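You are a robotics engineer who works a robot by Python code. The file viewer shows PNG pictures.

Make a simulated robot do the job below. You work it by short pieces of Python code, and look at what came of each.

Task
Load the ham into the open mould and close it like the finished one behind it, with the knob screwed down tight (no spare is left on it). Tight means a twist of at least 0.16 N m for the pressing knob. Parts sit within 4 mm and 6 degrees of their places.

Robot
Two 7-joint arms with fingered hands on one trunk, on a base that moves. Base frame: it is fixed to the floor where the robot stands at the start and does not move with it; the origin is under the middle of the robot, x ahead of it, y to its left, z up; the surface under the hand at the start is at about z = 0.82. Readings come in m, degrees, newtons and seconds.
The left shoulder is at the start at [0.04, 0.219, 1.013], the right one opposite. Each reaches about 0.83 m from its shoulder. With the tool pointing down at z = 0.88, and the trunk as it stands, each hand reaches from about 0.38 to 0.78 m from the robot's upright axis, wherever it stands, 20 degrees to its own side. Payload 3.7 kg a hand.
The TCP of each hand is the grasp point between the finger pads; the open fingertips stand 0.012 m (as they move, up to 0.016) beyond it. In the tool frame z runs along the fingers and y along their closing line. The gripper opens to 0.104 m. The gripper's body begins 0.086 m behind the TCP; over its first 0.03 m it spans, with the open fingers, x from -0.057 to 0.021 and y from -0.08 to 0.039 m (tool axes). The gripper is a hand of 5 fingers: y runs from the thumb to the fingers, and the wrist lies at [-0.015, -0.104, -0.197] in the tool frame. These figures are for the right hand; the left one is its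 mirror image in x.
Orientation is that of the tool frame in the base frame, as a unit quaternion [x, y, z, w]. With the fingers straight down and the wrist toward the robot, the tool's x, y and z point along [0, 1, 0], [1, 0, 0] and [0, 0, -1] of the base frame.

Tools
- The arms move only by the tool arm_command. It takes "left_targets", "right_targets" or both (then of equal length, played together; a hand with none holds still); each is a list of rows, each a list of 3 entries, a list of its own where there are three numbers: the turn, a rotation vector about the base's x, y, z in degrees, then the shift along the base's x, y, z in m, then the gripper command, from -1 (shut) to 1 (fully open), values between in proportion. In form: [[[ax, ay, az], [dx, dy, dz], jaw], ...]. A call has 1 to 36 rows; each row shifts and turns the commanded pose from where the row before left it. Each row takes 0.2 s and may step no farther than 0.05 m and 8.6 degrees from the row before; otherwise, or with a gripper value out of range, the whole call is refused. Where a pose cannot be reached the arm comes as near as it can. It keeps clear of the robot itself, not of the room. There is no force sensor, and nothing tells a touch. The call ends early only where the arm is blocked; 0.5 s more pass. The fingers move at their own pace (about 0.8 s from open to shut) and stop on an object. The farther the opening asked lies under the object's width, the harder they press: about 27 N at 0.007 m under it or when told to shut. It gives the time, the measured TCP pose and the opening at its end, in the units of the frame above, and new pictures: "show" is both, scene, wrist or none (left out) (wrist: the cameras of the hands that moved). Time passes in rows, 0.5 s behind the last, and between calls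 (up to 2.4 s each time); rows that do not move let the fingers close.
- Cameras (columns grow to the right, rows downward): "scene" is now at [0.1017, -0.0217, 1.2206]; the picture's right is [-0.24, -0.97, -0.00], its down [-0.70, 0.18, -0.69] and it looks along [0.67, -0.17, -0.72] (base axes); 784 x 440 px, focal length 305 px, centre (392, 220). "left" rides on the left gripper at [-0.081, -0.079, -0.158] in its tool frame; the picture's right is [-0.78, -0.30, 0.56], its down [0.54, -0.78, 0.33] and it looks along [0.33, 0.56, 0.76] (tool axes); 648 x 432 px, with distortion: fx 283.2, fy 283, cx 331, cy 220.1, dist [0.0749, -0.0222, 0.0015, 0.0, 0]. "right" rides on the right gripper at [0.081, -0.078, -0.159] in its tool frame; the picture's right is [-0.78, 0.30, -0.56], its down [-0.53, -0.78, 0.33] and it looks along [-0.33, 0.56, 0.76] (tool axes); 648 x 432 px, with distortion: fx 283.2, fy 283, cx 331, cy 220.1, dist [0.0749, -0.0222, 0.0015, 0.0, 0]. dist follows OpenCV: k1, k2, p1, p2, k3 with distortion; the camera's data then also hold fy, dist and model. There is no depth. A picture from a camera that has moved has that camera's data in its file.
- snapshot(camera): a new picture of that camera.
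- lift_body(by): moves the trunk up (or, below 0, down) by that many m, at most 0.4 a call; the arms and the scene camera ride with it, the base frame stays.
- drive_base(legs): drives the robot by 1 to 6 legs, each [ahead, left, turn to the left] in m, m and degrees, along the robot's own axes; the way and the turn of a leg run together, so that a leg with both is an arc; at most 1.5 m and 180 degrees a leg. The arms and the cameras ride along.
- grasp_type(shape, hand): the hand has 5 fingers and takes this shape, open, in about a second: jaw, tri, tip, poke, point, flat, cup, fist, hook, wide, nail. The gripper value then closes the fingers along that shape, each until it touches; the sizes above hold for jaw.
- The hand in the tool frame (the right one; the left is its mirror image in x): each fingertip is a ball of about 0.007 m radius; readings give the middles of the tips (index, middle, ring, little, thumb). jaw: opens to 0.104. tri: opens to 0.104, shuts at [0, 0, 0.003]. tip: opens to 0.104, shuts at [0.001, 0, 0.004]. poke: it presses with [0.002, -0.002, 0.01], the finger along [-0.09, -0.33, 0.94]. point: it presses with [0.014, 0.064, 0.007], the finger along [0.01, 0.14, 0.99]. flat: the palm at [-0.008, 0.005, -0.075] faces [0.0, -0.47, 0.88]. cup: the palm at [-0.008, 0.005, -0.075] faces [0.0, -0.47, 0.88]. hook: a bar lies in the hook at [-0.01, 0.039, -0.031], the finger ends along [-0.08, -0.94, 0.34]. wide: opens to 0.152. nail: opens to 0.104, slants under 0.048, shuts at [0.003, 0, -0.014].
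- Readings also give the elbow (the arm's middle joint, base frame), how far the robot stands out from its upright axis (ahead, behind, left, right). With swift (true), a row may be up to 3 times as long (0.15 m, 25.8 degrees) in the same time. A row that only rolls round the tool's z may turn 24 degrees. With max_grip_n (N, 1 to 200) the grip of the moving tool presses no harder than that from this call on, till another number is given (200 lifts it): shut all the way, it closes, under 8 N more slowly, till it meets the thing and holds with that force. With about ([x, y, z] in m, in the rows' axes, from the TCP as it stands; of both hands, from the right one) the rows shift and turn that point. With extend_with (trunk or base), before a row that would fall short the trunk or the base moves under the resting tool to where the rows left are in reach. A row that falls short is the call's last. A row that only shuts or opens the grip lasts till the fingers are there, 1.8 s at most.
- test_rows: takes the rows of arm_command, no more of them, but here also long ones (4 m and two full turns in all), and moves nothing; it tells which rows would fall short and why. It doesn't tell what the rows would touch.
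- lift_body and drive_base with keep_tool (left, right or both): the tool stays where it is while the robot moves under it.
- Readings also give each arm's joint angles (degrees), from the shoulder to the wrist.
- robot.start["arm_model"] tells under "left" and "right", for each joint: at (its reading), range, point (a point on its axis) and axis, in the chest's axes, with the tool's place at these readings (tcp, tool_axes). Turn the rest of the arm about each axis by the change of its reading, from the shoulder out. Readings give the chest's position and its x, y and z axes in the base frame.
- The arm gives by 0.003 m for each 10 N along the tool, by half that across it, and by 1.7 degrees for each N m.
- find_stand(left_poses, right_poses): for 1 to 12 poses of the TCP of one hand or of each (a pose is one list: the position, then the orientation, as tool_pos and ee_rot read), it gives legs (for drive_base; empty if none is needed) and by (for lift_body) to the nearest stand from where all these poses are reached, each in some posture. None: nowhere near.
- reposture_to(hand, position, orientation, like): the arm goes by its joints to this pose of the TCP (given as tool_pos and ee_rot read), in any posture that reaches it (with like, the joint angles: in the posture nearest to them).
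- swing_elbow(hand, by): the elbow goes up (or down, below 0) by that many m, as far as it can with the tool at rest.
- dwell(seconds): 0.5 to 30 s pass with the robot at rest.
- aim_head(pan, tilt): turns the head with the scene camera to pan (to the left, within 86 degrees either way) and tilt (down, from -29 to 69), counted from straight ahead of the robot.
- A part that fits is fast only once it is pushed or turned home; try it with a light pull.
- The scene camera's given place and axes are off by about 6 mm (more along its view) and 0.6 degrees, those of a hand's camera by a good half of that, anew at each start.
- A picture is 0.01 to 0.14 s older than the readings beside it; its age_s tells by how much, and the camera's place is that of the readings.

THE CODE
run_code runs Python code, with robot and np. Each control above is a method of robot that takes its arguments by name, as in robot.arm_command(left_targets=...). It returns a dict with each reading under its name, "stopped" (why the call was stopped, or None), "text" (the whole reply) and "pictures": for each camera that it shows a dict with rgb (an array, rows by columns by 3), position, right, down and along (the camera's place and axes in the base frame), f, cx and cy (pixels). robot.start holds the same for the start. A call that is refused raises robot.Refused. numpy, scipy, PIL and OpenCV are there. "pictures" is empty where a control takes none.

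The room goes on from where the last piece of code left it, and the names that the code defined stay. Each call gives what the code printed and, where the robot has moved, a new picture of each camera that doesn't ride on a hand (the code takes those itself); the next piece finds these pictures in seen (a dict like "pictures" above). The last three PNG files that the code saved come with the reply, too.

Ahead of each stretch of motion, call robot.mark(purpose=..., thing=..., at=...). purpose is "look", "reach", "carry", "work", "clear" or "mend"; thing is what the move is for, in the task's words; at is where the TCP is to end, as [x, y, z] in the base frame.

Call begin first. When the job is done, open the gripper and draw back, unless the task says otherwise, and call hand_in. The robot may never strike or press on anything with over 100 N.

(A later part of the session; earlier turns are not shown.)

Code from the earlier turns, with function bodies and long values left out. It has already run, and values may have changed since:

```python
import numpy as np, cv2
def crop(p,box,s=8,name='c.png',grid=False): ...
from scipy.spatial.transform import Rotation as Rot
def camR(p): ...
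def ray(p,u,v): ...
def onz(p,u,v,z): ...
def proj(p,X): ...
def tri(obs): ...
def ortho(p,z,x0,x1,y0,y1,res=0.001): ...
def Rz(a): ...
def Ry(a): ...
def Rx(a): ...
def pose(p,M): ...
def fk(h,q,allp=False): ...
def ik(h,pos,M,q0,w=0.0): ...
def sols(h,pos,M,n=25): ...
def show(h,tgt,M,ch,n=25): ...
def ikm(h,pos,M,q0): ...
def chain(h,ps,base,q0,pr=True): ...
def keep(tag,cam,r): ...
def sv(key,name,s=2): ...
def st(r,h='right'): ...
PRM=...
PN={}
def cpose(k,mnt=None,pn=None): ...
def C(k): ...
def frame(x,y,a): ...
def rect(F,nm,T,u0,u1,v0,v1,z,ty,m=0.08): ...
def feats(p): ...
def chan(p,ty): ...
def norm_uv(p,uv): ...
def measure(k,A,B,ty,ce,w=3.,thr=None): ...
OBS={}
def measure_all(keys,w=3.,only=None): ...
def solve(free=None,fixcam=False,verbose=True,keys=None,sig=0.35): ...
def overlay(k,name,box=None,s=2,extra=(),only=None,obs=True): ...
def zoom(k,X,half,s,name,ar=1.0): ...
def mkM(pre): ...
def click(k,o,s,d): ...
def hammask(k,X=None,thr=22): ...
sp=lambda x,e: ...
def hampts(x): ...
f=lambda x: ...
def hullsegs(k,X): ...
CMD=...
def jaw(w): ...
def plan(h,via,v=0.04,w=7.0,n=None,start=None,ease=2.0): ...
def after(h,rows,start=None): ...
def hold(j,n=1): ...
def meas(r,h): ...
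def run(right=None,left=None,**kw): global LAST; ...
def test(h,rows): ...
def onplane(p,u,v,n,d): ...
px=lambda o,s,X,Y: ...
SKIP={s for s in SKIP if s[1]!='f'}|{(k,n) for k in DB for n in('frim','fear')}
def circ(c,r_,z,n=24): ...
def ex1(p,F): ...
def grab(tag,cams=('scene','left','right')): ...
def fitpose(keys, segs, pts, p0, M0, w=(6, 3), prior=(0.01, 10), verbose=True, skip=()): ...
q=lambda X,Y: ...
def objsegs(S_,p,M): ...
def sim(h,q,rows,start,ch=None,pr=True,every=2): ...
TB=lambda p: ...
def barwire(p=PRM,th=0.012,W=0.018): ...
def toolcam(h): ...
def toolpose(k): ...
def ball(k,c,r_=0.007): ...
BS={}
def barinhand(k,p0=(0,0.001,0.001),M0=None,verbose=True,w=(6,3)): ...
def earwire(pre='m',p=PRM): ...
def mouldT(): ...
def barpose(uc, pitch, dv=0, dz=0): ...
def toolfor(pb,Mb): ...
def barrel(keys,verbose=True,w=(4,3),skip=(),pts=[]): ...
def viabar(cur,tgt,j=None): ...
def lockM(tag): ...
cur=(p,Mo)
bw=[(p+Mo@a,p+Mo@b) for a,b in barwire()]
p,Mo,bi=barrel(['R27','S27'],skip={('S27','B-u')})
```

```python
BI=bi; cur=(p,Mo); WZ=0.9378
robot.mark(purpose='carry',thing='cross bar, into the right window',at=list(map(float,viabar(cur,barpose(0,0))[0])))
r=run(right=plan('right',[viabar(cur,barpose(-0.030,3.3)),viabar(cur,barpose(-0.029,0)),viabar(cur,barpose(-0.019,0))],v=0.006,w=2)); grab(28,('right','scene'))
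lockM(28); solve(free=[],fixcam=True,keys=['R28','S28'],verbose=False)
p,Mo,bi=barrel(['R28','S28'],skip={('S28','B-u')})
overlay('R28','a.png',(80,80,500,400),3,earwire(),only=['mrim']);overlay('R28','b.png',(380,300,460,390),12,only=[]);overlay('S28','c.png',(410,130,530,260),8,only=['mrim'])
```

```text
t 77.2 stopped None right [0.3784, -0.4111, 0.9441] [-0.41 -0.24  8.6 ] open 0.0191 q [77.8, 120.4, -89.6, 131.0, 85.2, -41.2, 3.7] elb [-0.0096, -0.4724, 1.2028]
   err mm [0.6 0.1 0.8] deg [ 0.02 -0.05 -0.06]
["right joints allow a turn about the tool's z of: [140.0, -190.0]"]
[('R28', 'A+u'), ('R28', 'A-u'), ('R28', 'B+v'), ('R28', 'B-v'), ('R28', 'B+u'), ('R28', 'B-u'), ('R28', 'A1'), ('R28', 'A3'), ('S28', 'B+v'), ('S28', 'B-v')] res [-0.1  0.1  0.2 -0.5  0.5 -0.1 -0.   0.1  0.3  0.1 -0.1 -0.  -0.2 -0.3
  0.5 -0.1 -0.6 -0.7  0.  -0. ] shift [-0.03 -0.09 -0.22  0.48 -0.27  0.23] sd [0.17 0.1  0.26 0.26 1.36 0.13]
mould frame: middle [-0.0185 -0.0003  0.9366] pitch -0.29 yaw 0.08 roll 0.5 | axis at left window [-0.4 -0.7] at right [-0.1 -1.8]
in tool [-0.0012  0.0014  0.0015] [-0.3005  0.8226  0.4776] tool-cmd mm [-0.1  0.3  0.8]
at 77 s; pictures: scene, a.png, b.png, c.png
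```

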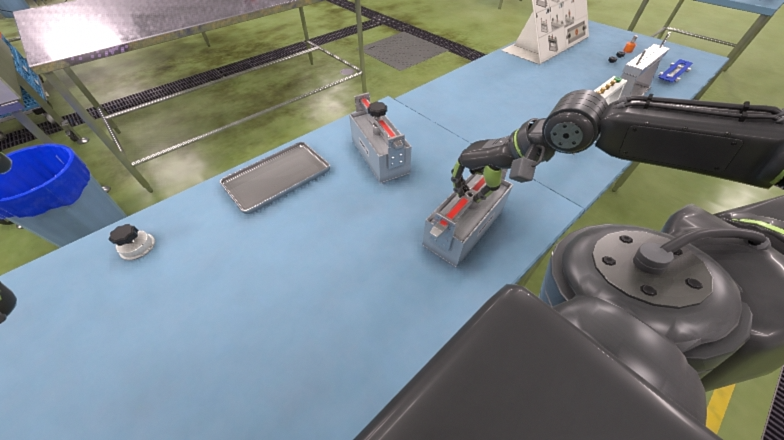

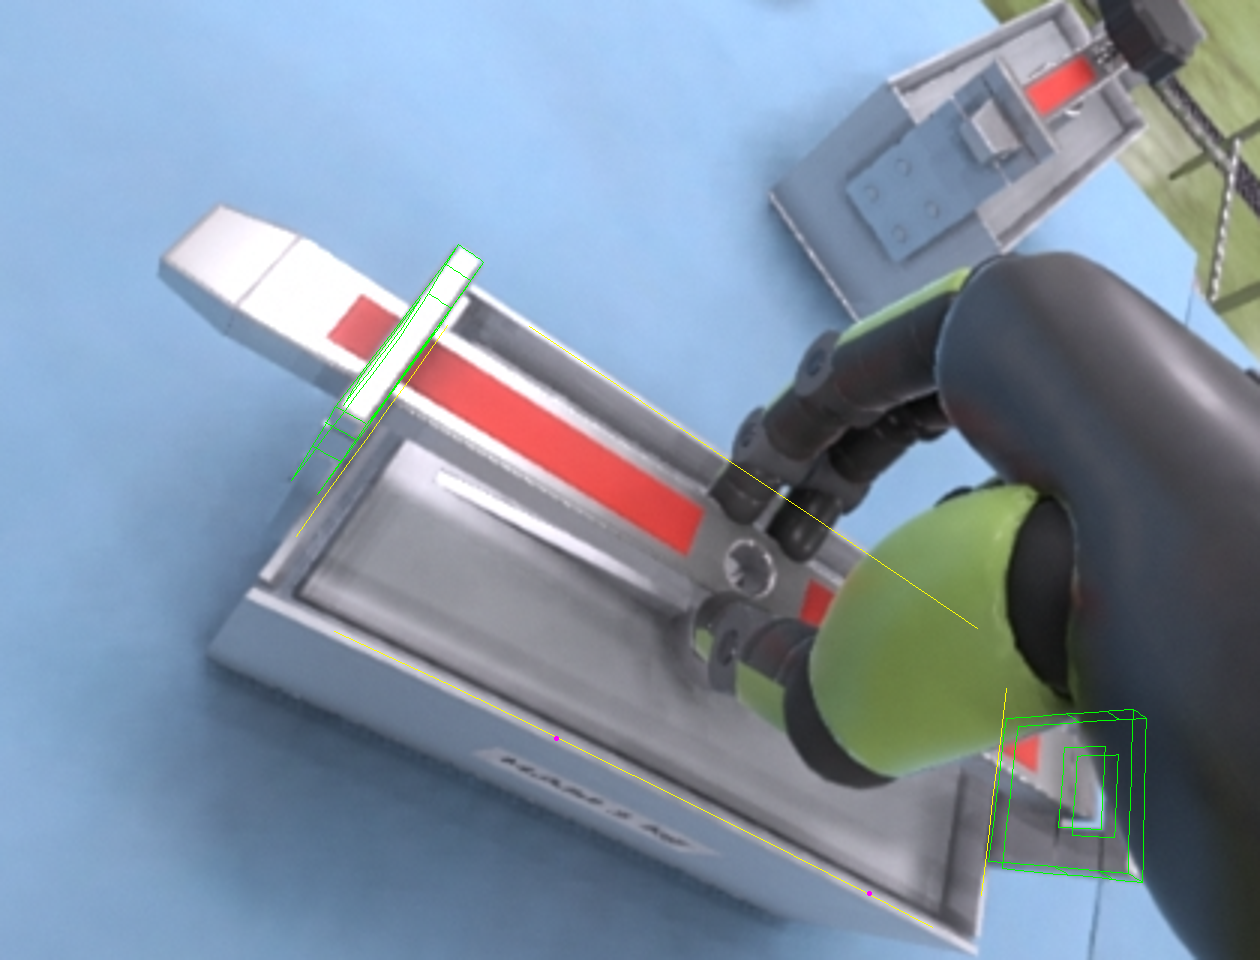

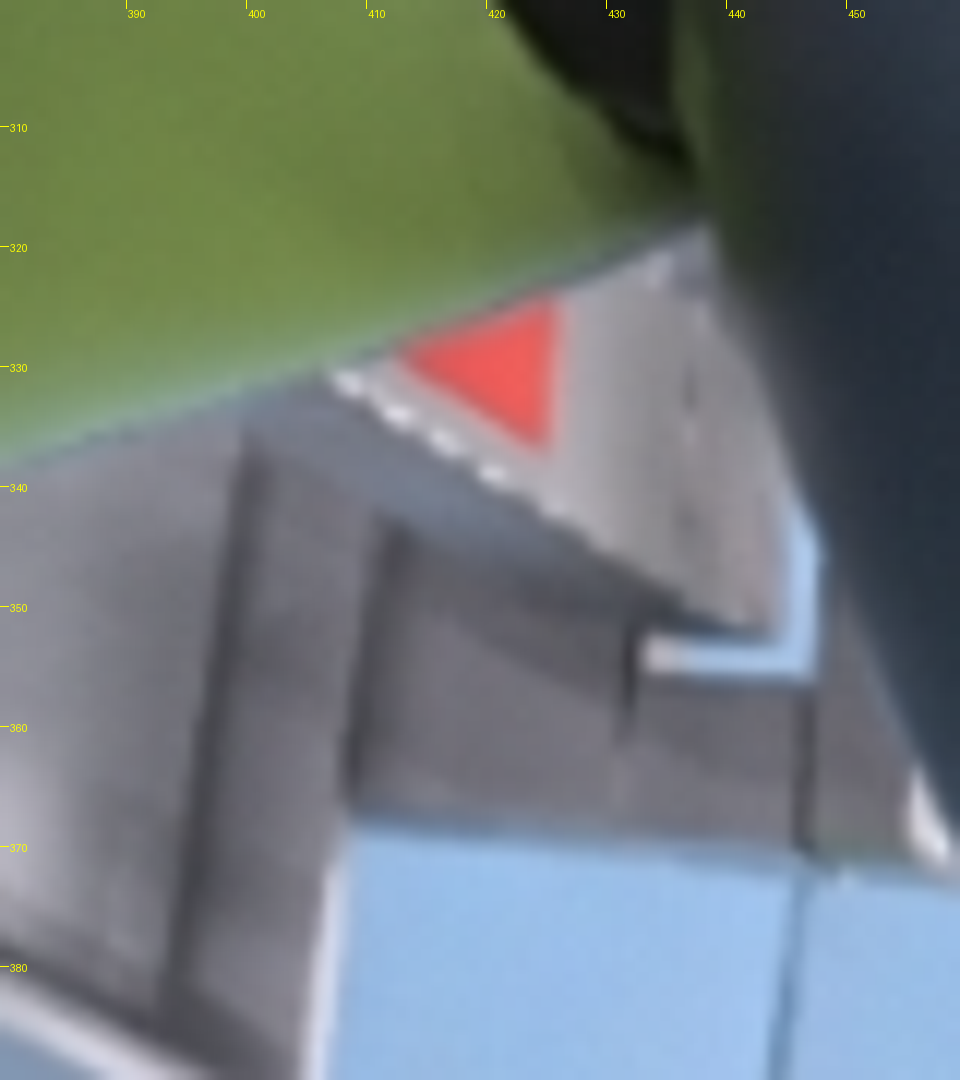

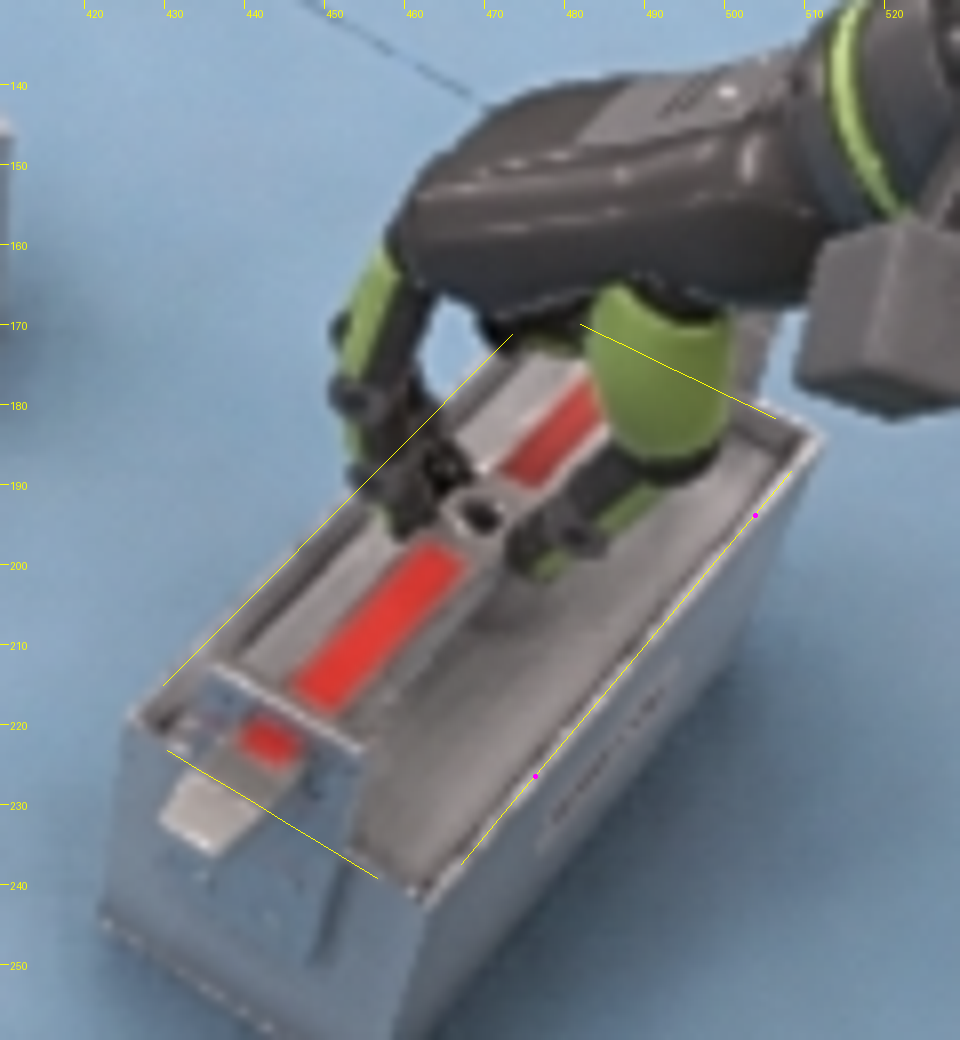

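```python
BI=bi; cur=(p,Mo)
r=run(right=plan('right',[viabar(cur,barpose(-0.015,0,dz=-0.0003)),viabar(cur,barpose(0.0,0,dz=-0.0003))],v=0.005,w=2)); grab(29,('right','scene'))
lockM(29); solve(free=[],fixcam=True,keys=['R29','S29'],verbose=False)
p,Mo,bi=barrel(['R29','S29'],skip={('S29','B-u')})
overlay('R29','a.png',(80,80,500,400),3,earwire(),only=['mrim']);overlay('R29','b.png',(110,110,260,270),7,only=[]);overlay('S29','c.png',(410,130,530,260),8,only=['mrim'])
```

```text
t 78.8 stopped None right [0.3802, -0.4253, 0.9458] [-0.49  0.16  8.76] open 0.019 q [79.2, 119.7, -89.8, 127.5, 88.9, -42.7, -1.0] elb [-0.0055, -0.475, 1.1972]
   err mm [-0.5  4.2  1.6] deg [ 0.27 -0.11  0.18]
["right joints allow a turn about the tool's z of: [110.0, -190.0]"]
[('R29', 'A+u'), ('R29', 'A-u'), ('R29', 'B+v'), ('R29', 'B-v'), ('R29', 'B+u'), ('R29', 'A1'), ('R29', 'A3'), ('S29', 'B+v'), ('S29', 'B-v')] res [ 0.1  0.1 -0.4 -0.3  0.4 -0.2 -0.3 -0.2  0.4  0.1 -0.3 -0.1  0.4 -0.1
 -0.1  0.   0.4  0.8] shift [-0.36  1.03  0.12 -0.4  -0.12 -0.41] sd [0.73 0.55 1.28 0.42 1.5  0.23]
mould frame: middle [-0.0045  0.0005  0.9387] pitch -0.06 yaw -0.16 roll 0.1 | axis at left window [0.8 1. ] at right [0.2 0.7]
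in tool [-0.0001  0.0012  0.0014] [-0.3639  0.4105  0.8869] tool-cmd mm [0.1 3.7 1.9]
at 79 s; pictures: scene, a.png, b.png, c.png
```

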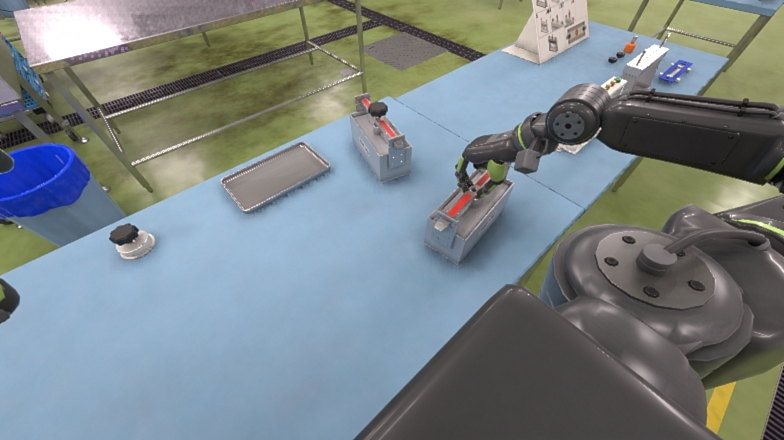

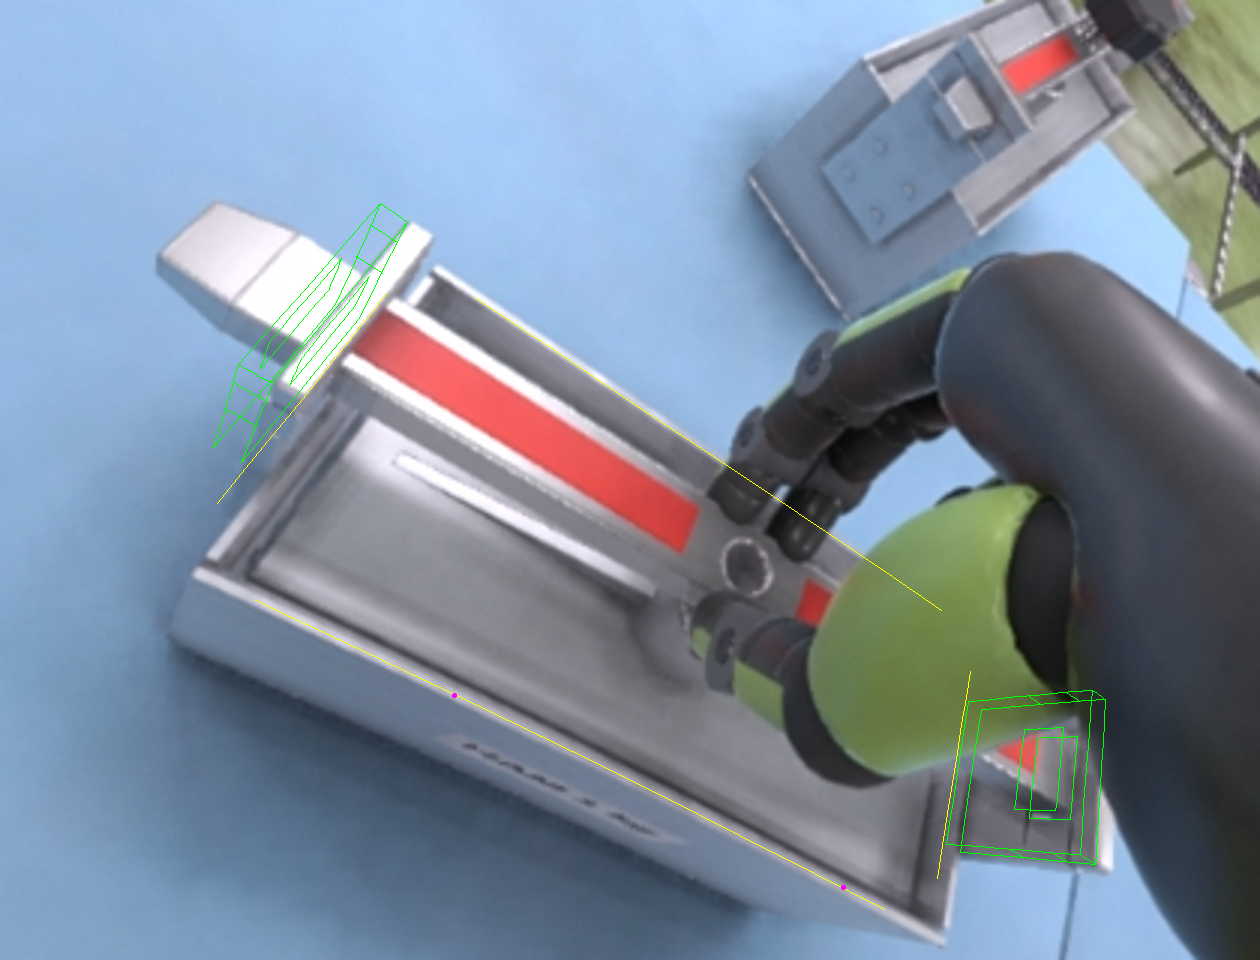

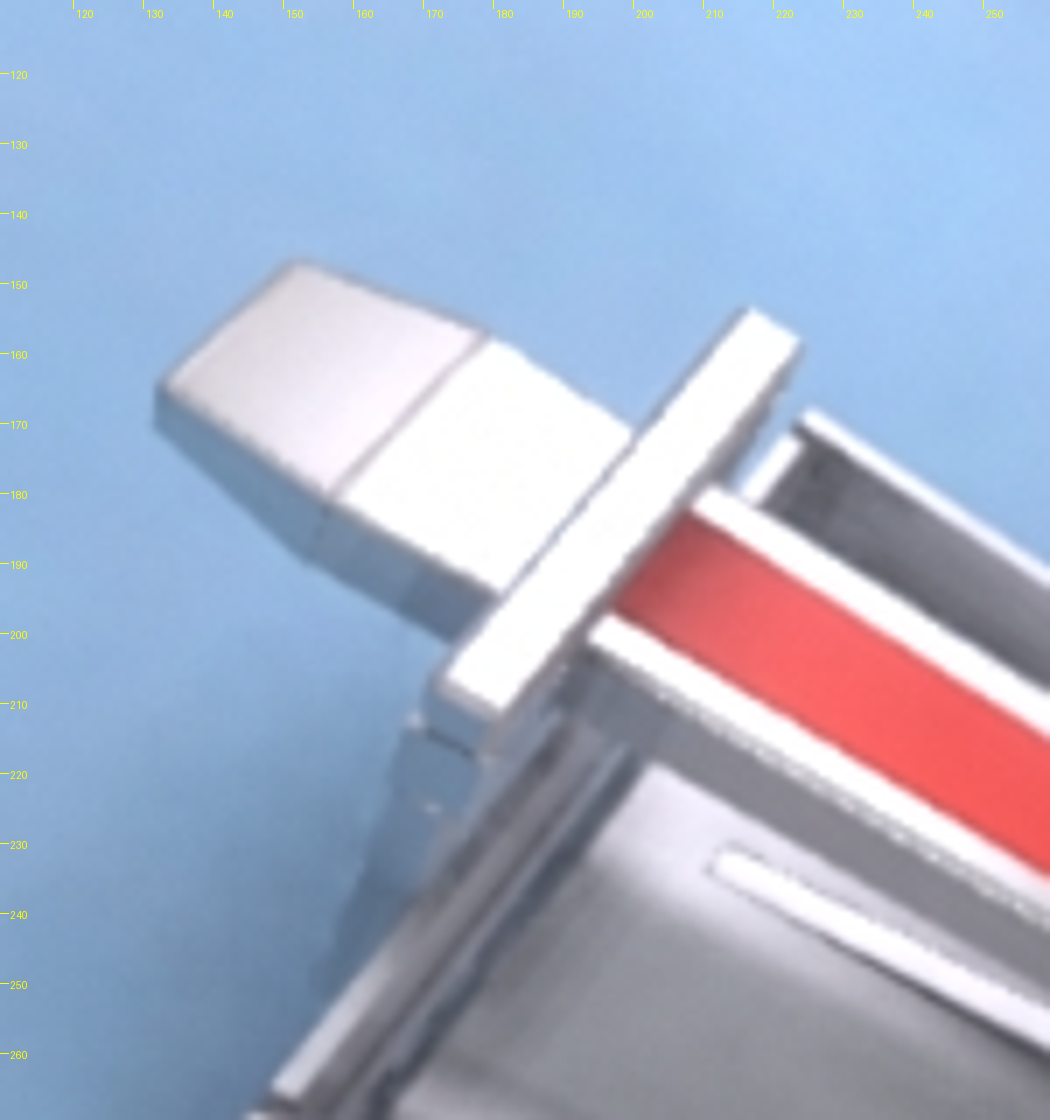

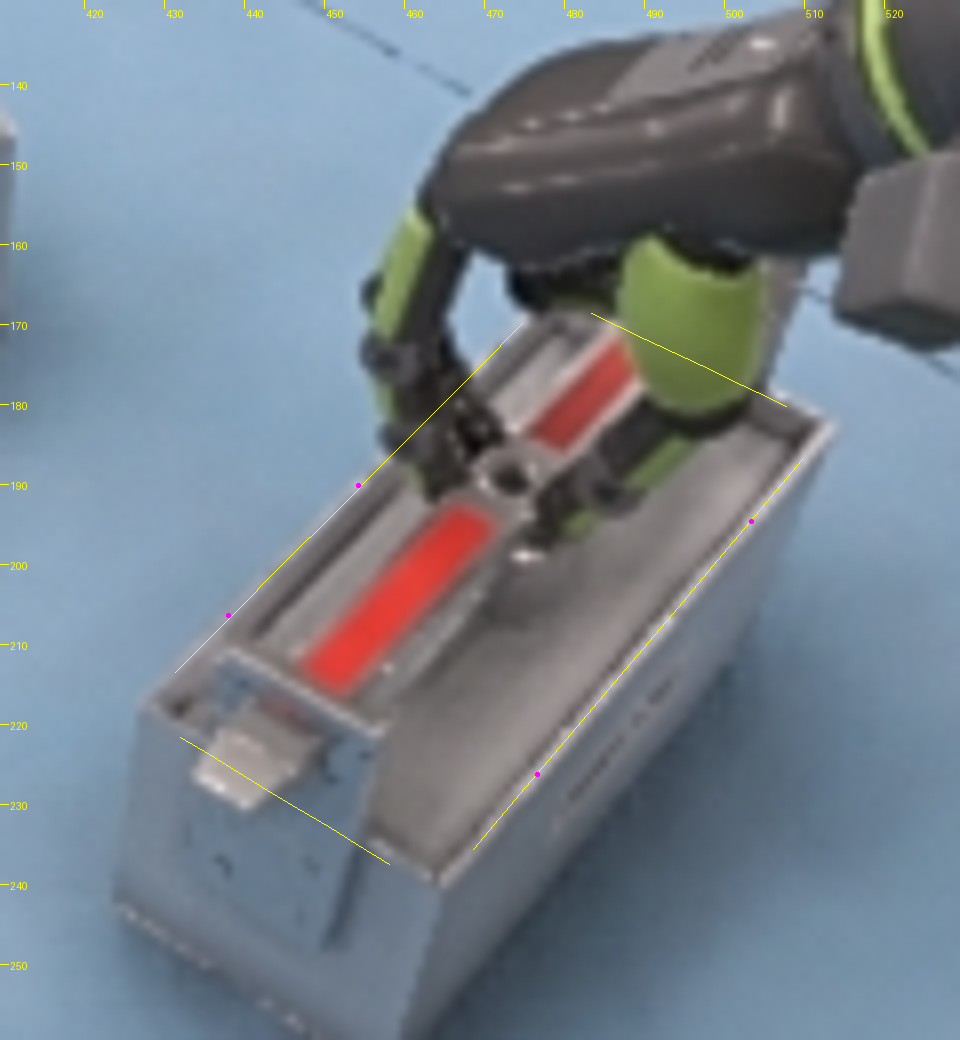

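```python
o,Mm=mouldT()
a,b=PRM['mL']/2,PRM['mW']/2
MP={'r-+':[-a,b,PRM['mz']],'r--':[-a,-b,PRM['mz']],'r+-':[a,-b,PRM['mz']],'r++':[a,b,PRM['mz']]}
for su,s1 in((1,'+'),(-1,'-')):
    for s_,s2 in((1,'+'),(-1,'-')): MP['e'+s1+s2]=[su*PRM['eL']/2,s_*PRM['eW']/2,PRM['ez']]
for k in('R29','S29'):
    PN.pop(k,None)
    for n in [n for n in OBS if n[0]==k]: OBS.pop(n)
pts=[('R29',MP[n],px((80,80),3,*q_)) for n,q_ in{'r-+':(437,270),'r--':(199,572),'r+-':(941,940),'e+-':(1106,868)}.items()]
pts+=[('R29',MP['e-+'],px((110,110),7,777,321)),('R29',MP['e--'],px((110,110),7,467,698))]
cm=np.array([0,0,0.93])
pm,Mm2=fitpose([],{},[(k,np.array(X)-cm,uv) for k,X,uv in pts],o+cm,Mm,w=(0,),prior=(0.01,2))
print('mould shift in its frame',Mm.T@(pm-o-cm),Rot.from_matrix(Mm.T@Mm2).as_rotvec(degrees=True))
pt,M=toolpose('R29'); p,Mo=fitpose(['R29'],BS,[],pt+M@BI[0],M@BI[1],w=(4,3),prior=(0.005,3),skip={('R29','A+v'),('R29','A-v'),('R29','B-u')})
ax=Mm2.T@(p+Mo@[0,0,-0.006]-pm)+cm; d=(Mm2.T@Mo)[:,0]; print('bar in mould',ax,[np.round((ax+d*(u-ax[0]))[1:]-[0,WZ],4) for u in(-0.105,0.105)])
overlay('R29','a.png',(390,305,460,385),13,only=[])
overlay('R28','b.png',(390,305,460,385),13,only=[])
zoom('R25',[PRM['fx']-0.1,PRM['fy']+0.03,0.935],25,18,'c.png',1.2)
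```

```text
[] res [-0.2 -0.5  0.3  0.2  1.4  0.2 -1.3  0.2 -0.2  0.   0.1 -0.1] shift [ 1.03 -5.22  0.76  0.18  0.18 -0.05] sd [0.24 0.16 0.5  0.26 0.35 0.14]
mould shift in its frame [0.0053 0.0003 0.0008] [-0.1526  0.1987 -0.0453]
[('R29', 'A+u'), ('R29', 'A-u'), ('R29', 'B+v'), ('R29', 'B-v'), ('R29', 'B+u'), ('R29', 'A1'), ('R29', 'A3')] res [ 0.1 -0.  -0.1 -0.2  0.3 -0.2 -0.  -0.   0.3 -0.1 -0.3 -0.1  0.5 -0.1] shift [ 0.1   0.7  -0.68 -0.63 -0.42 -0.55] sd [0.97 0.7  1.66 0.52 1.61 0.3 ]
bar in mould [-0.0094  0.0008  0.9373] [array([ 0.0012, -0.0012]), array([0.0004, 0.0003])]
R25 (326, 76, 386, 126) 18
at 79 s; pictures: a.png, b.png, c.png
```

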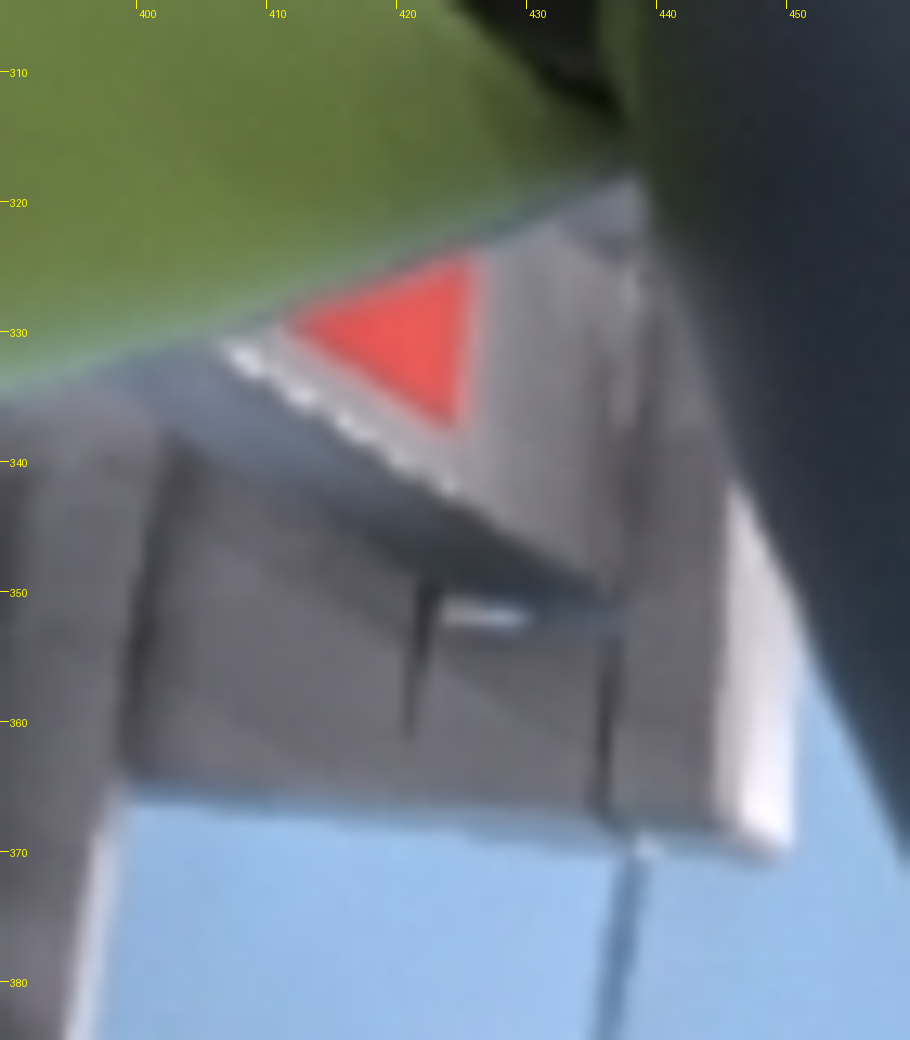

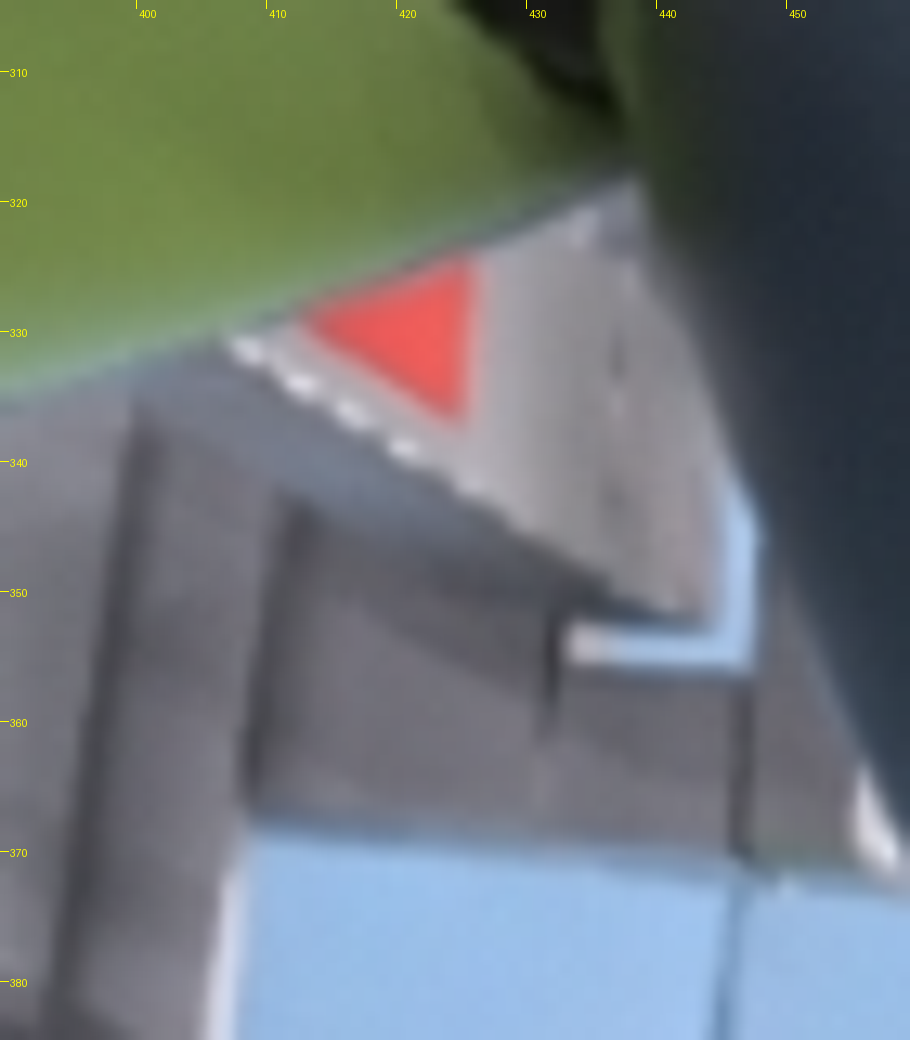

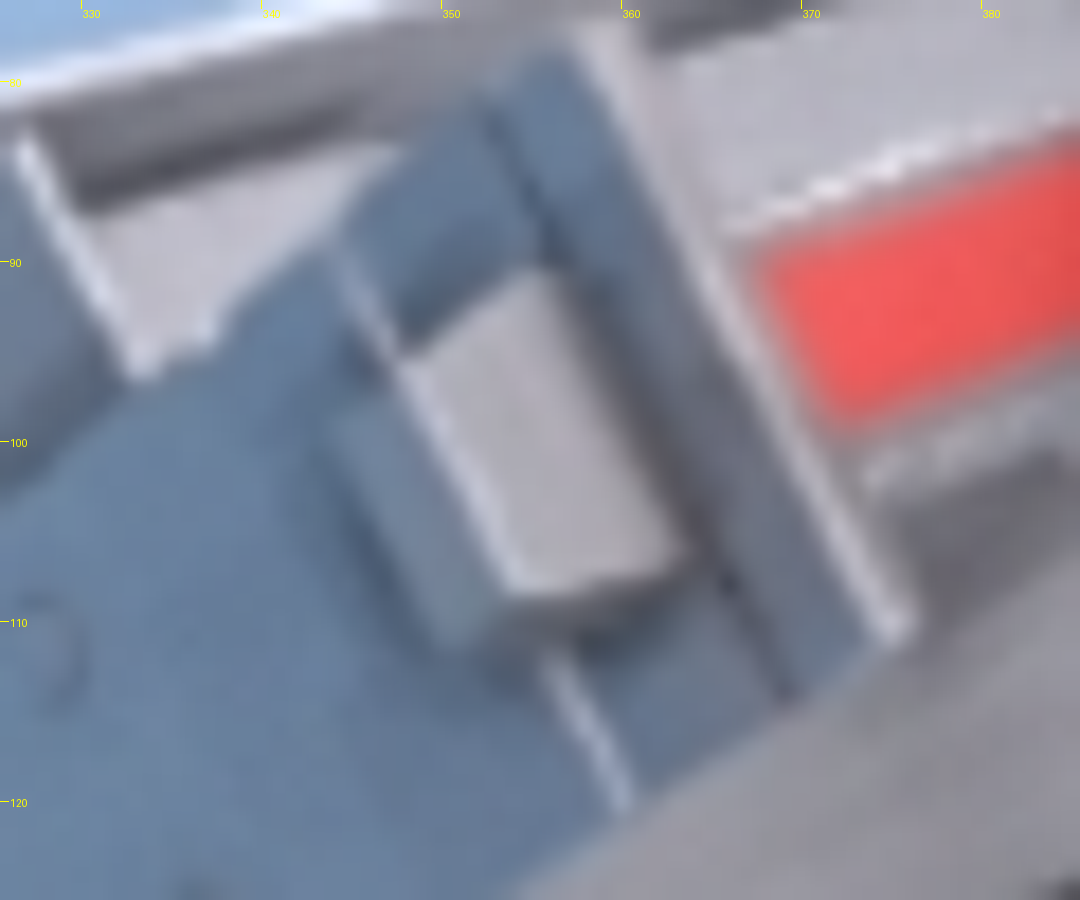

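```python
robot.mark(purpose='mend',thing='cross bar, caught at the right window',at=list(map(float,CMD['right'][0]+Mm@[0.005,0,0])))
pc,Mc,_=CMD['right']
r=run(right=plan('right',[(pc+Mm@[-0.0055,-0.0005,-0.0004],Mc)],v=0.003)); grab(30,('right','scene'))
overlay('R30','a.png',(390,305,460,385),13,only=[])
overlay('R30','b.png',(110,110,260,270),7,only=[])
overlay('R30','c.png',(80,80,500,400),3,only=[])
```

```text
t 79.8 stopped None right [0.3804, -0.424, 0.9444] [-0.57  0.08  8.6 ] open 0.019 q [79.0, 120.0, -89.6, 128.4, 87.6, -42.7, 0.5] elb [-0.0076, -0.4709, 1.1986]
   err mm [1.  0.1 0.6] deg [ 0.19 -0.2   0.02]
["right joints allow a turn about the tool's z of: [110.0, -190.0]"]
at 80 s; pictures: scene, a.png, b.png, c.png
```

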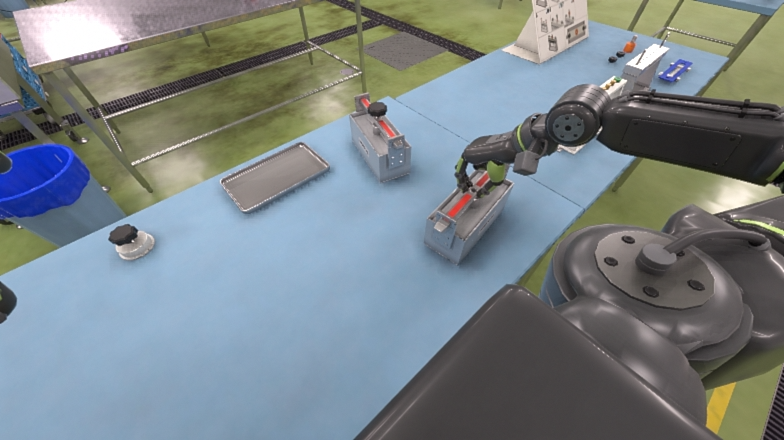

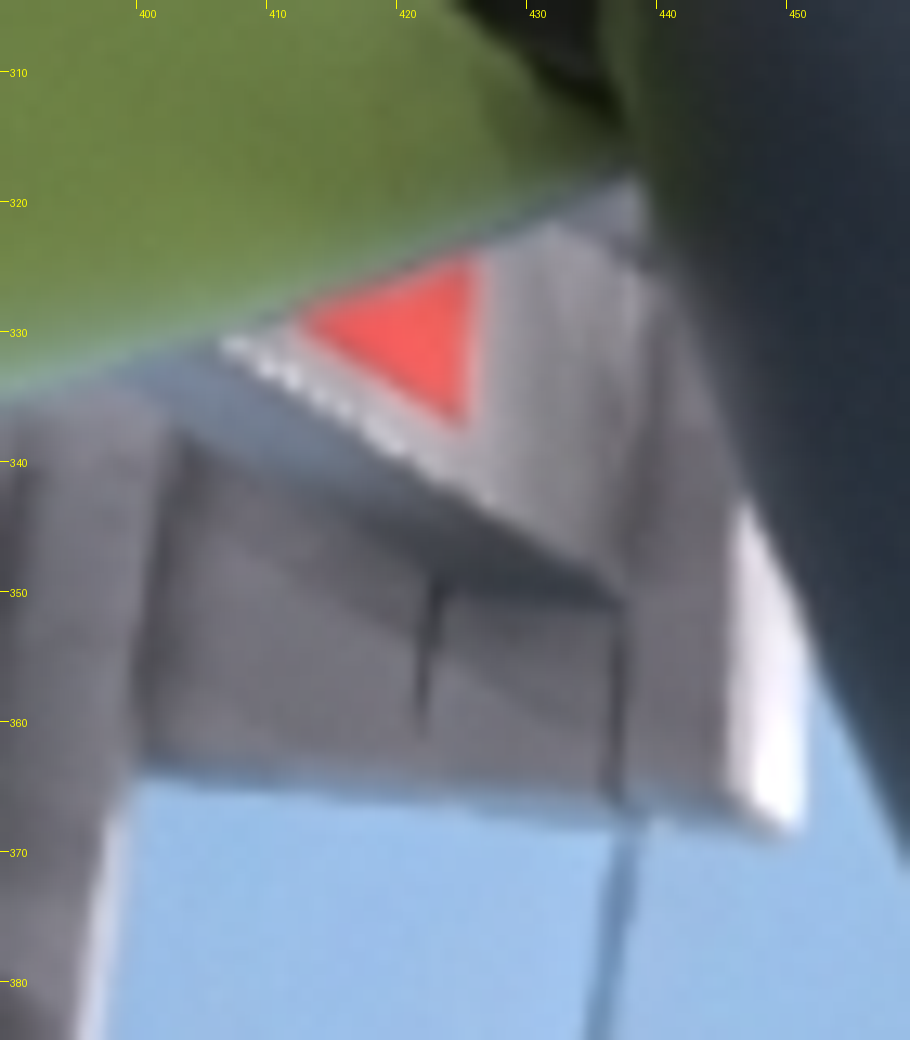

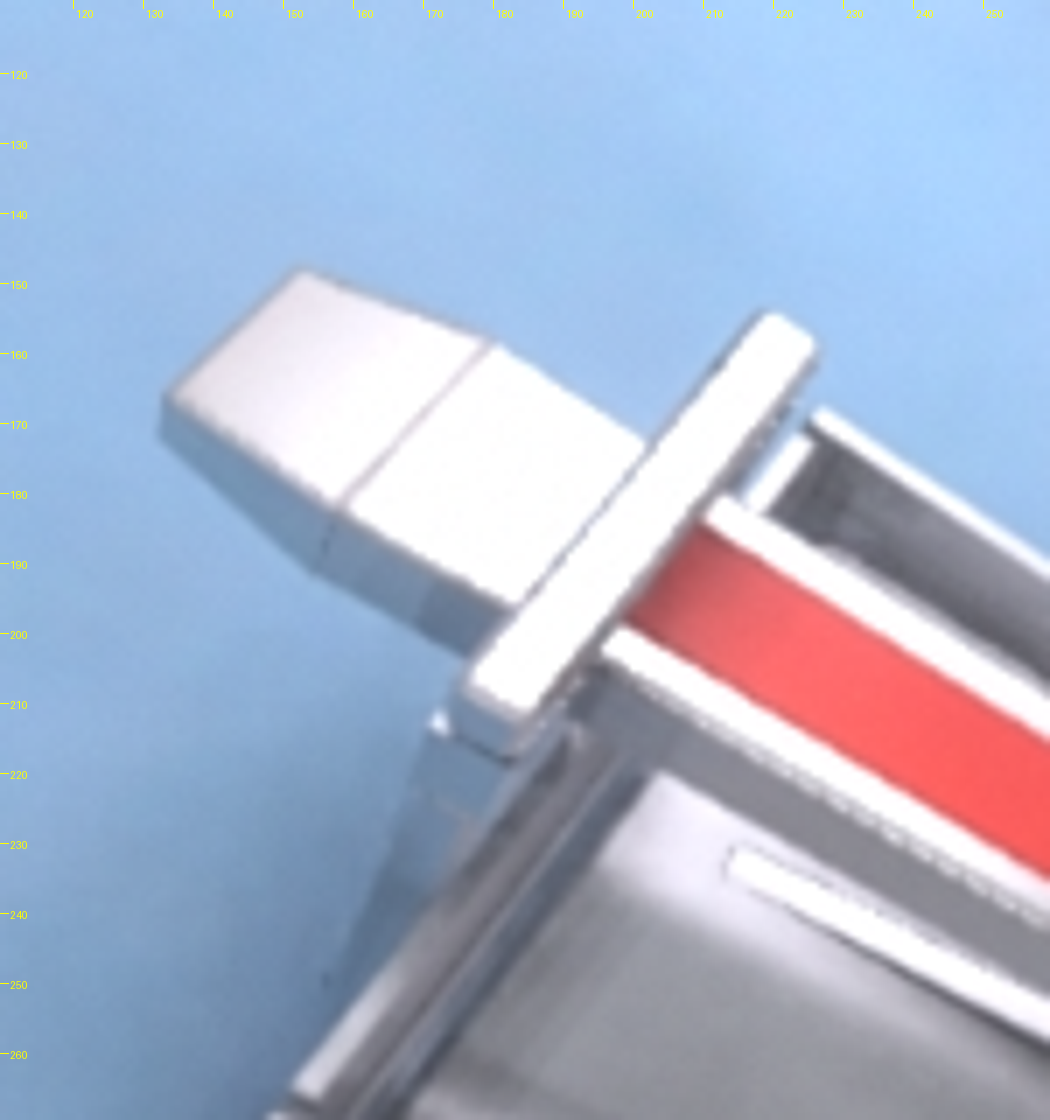

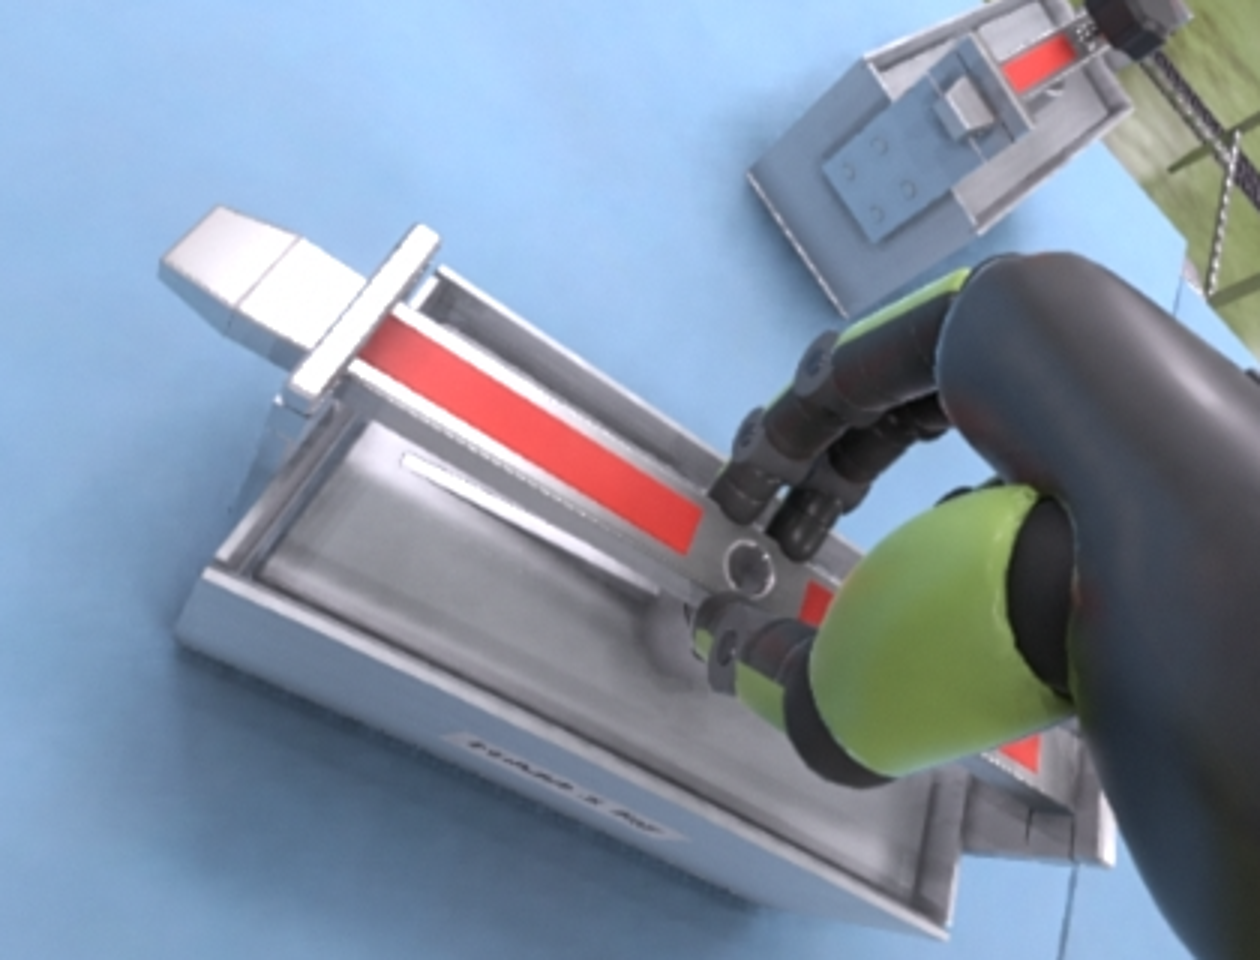

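```python
pc,Mc,_=CMD['right']
r=run(right=plan('right',[(pc+Mm@[0.004,0.0002,-0.0002],Mc)],v=0.002)); grab(31,('right','scene'))
overlay('R31','a.png',(390,305,460,385),13,only=[])
overlay('R31','b.png',(110,110,260,270),7,only=[])
```

```text
t 81.1 stopped None right [0.3793, -0.43, 0.9449] [-0.57  0.08  8.6 ] open 0.019 q [79.0, 120.0, -89.7, 127.6, 88.4, -42.5, -0.8] elb [-0.0076, -0.4709, 1.1986]
   err mm [-0.9 -1.9  1.3] deg [ 0.19 -0.2   0.02]
["right joints allow a turn about the tool's z of: [110.0, -190.0]"]
at 81 s; pictures: scene, a.png, b.png
```

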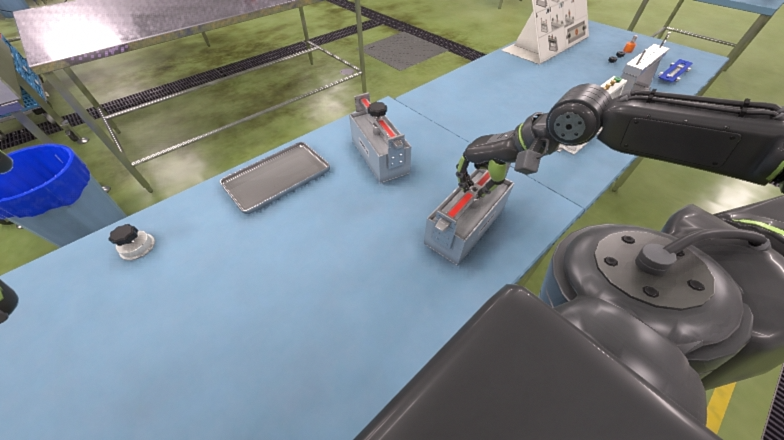

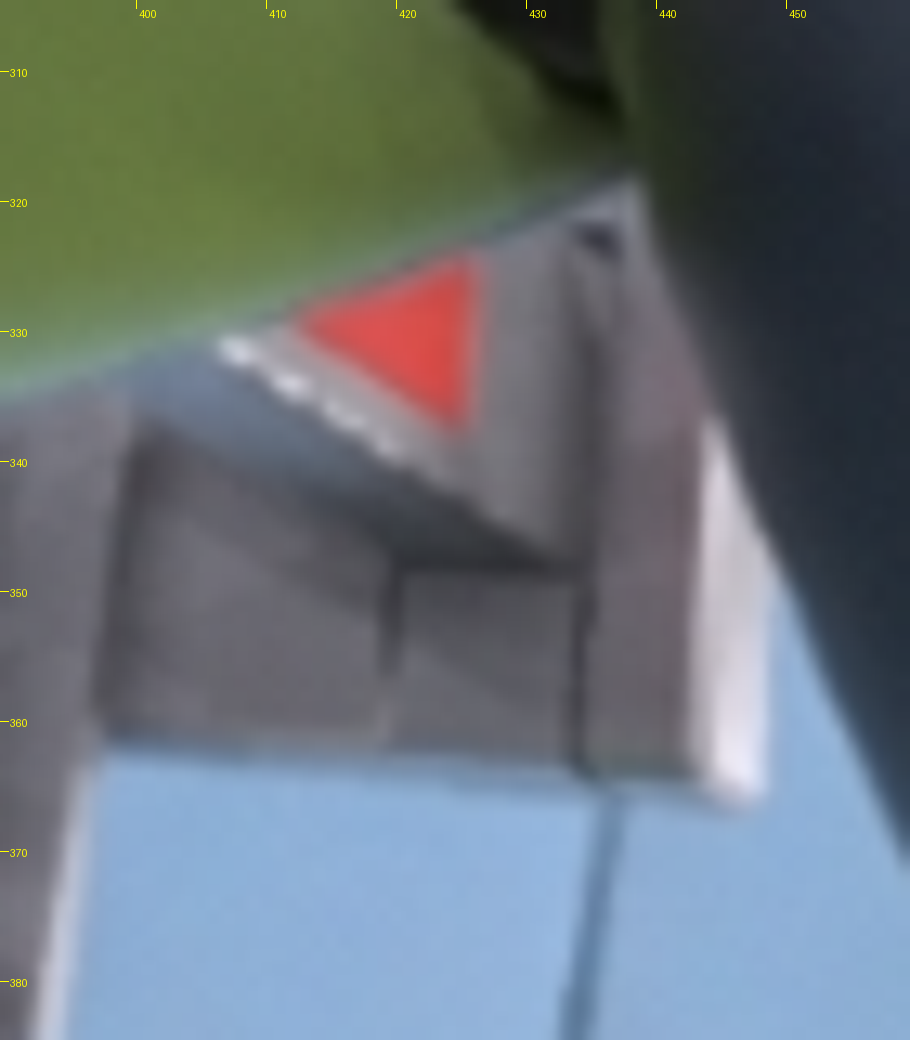

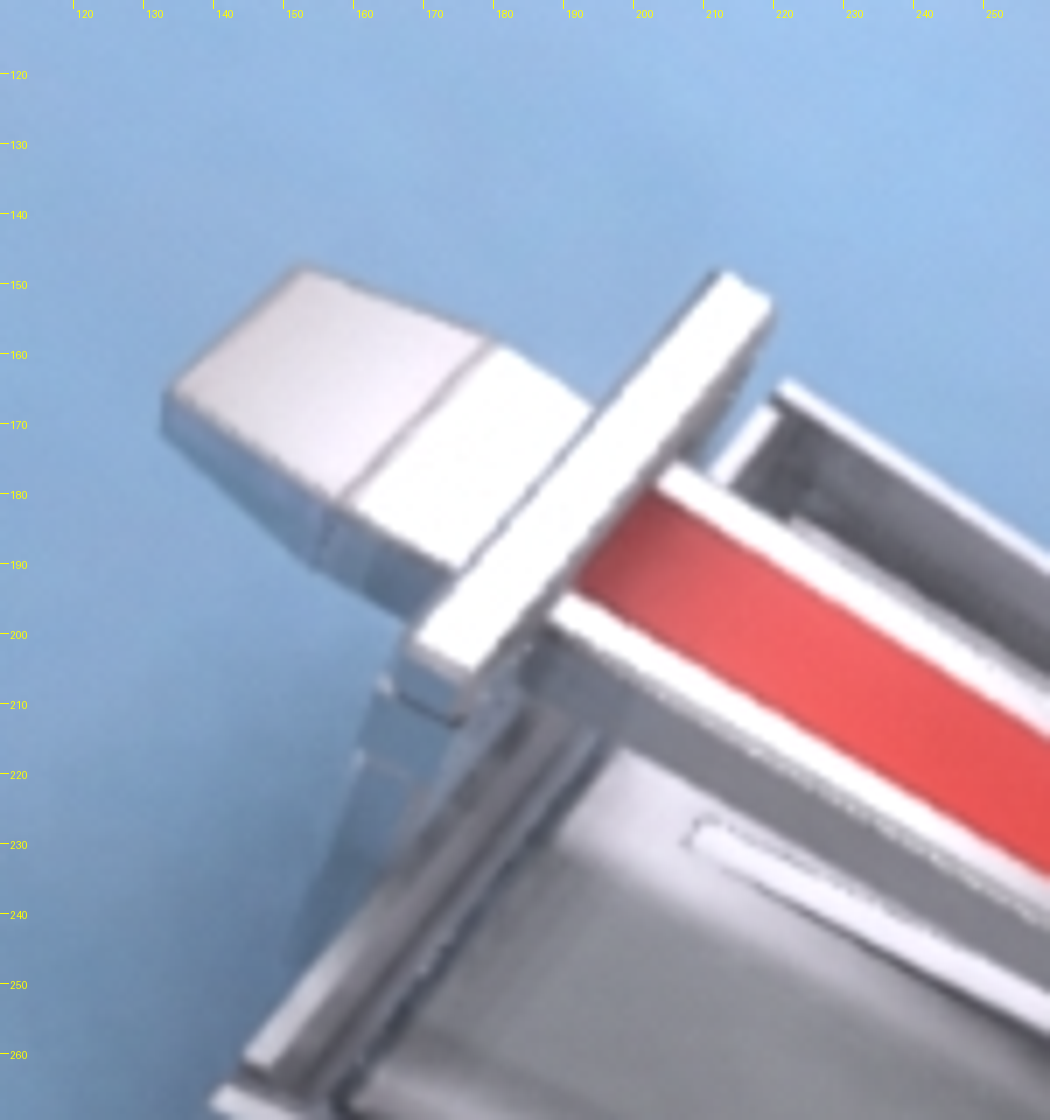

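```python
def ear_in_bar(k,pp,o=(110,110),s=7,h=0.0085):
    pt,M=toolpose(k); pb,Mb=pt+M@BI[0],M@BI[1]
    X=[Mb.T@(onplane(C(k),*px(o,s,*q_),Mb[:,2],pb@Mb[:,2]+h)-pb) for q_ in pp]; return np.mean(X,0),np.linalg.norm(X[0]-X[1])
for k,pp in(('R29',[(777,321),(467,698)]),('R30',[(793,325),(492,699)]),('R31',[(745,283),(438,655)])):
    e,w__=ear_in_bar(k,pp); print(k,e,w__,'bar middle in mould u',-PRM['eL']/2-e[0])
du=-(-PRM['eL']/2-e[0]); print(du)
robot.mark(purpose='carry',thing='cross bar, to the middle of the mould',at=list(map(float,CMD['right'][0]+Mm@[du,0,0])))
pc,Mc,_=CMD['right']
r=run(right=plan('right',[(pc+Mm@[du,0.0002,-0.0002],Mc)],v=0.0025)); grab(32,('right','scene'))
overlay('R32','a.png',(390,305,460,385),13,only=[])
overlay('R32','b.png',(110,110,260,270),7,only=[])
```

```text
R29 [-0.0962 -0.0003  0.0085] 0.04126745119583054 bar middle in mould u -0.008768140707489006
R30 [-0.095   0.0004  0.0085] 0.04099667873185812 bar middle in mould u -0.009959019463910604
R31 [-0.0995  0.0012  0.0085] 0.04088580882160248 bar middle in mould u -0.0054182047300404546
0.0054182047300404546
t 82.6 stopped None right [0.3813, -0.434, 0.9447] [-0.65  0.    8.6 ] open 0.019 q [79.0, 119.8, -89.8, 126.4, 89.5, -42.3, -2.3] elb [-0.0091, -0.4727, 1.1998]
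   err mm [ 0.2 -0.6  1.3] deg [ 0.12 -0.29  0.02]
["right joints allow a turn about the tool's z of: [110.0, -190.0]"]
at 83 s; pictures: scene, a.png, b.png
```

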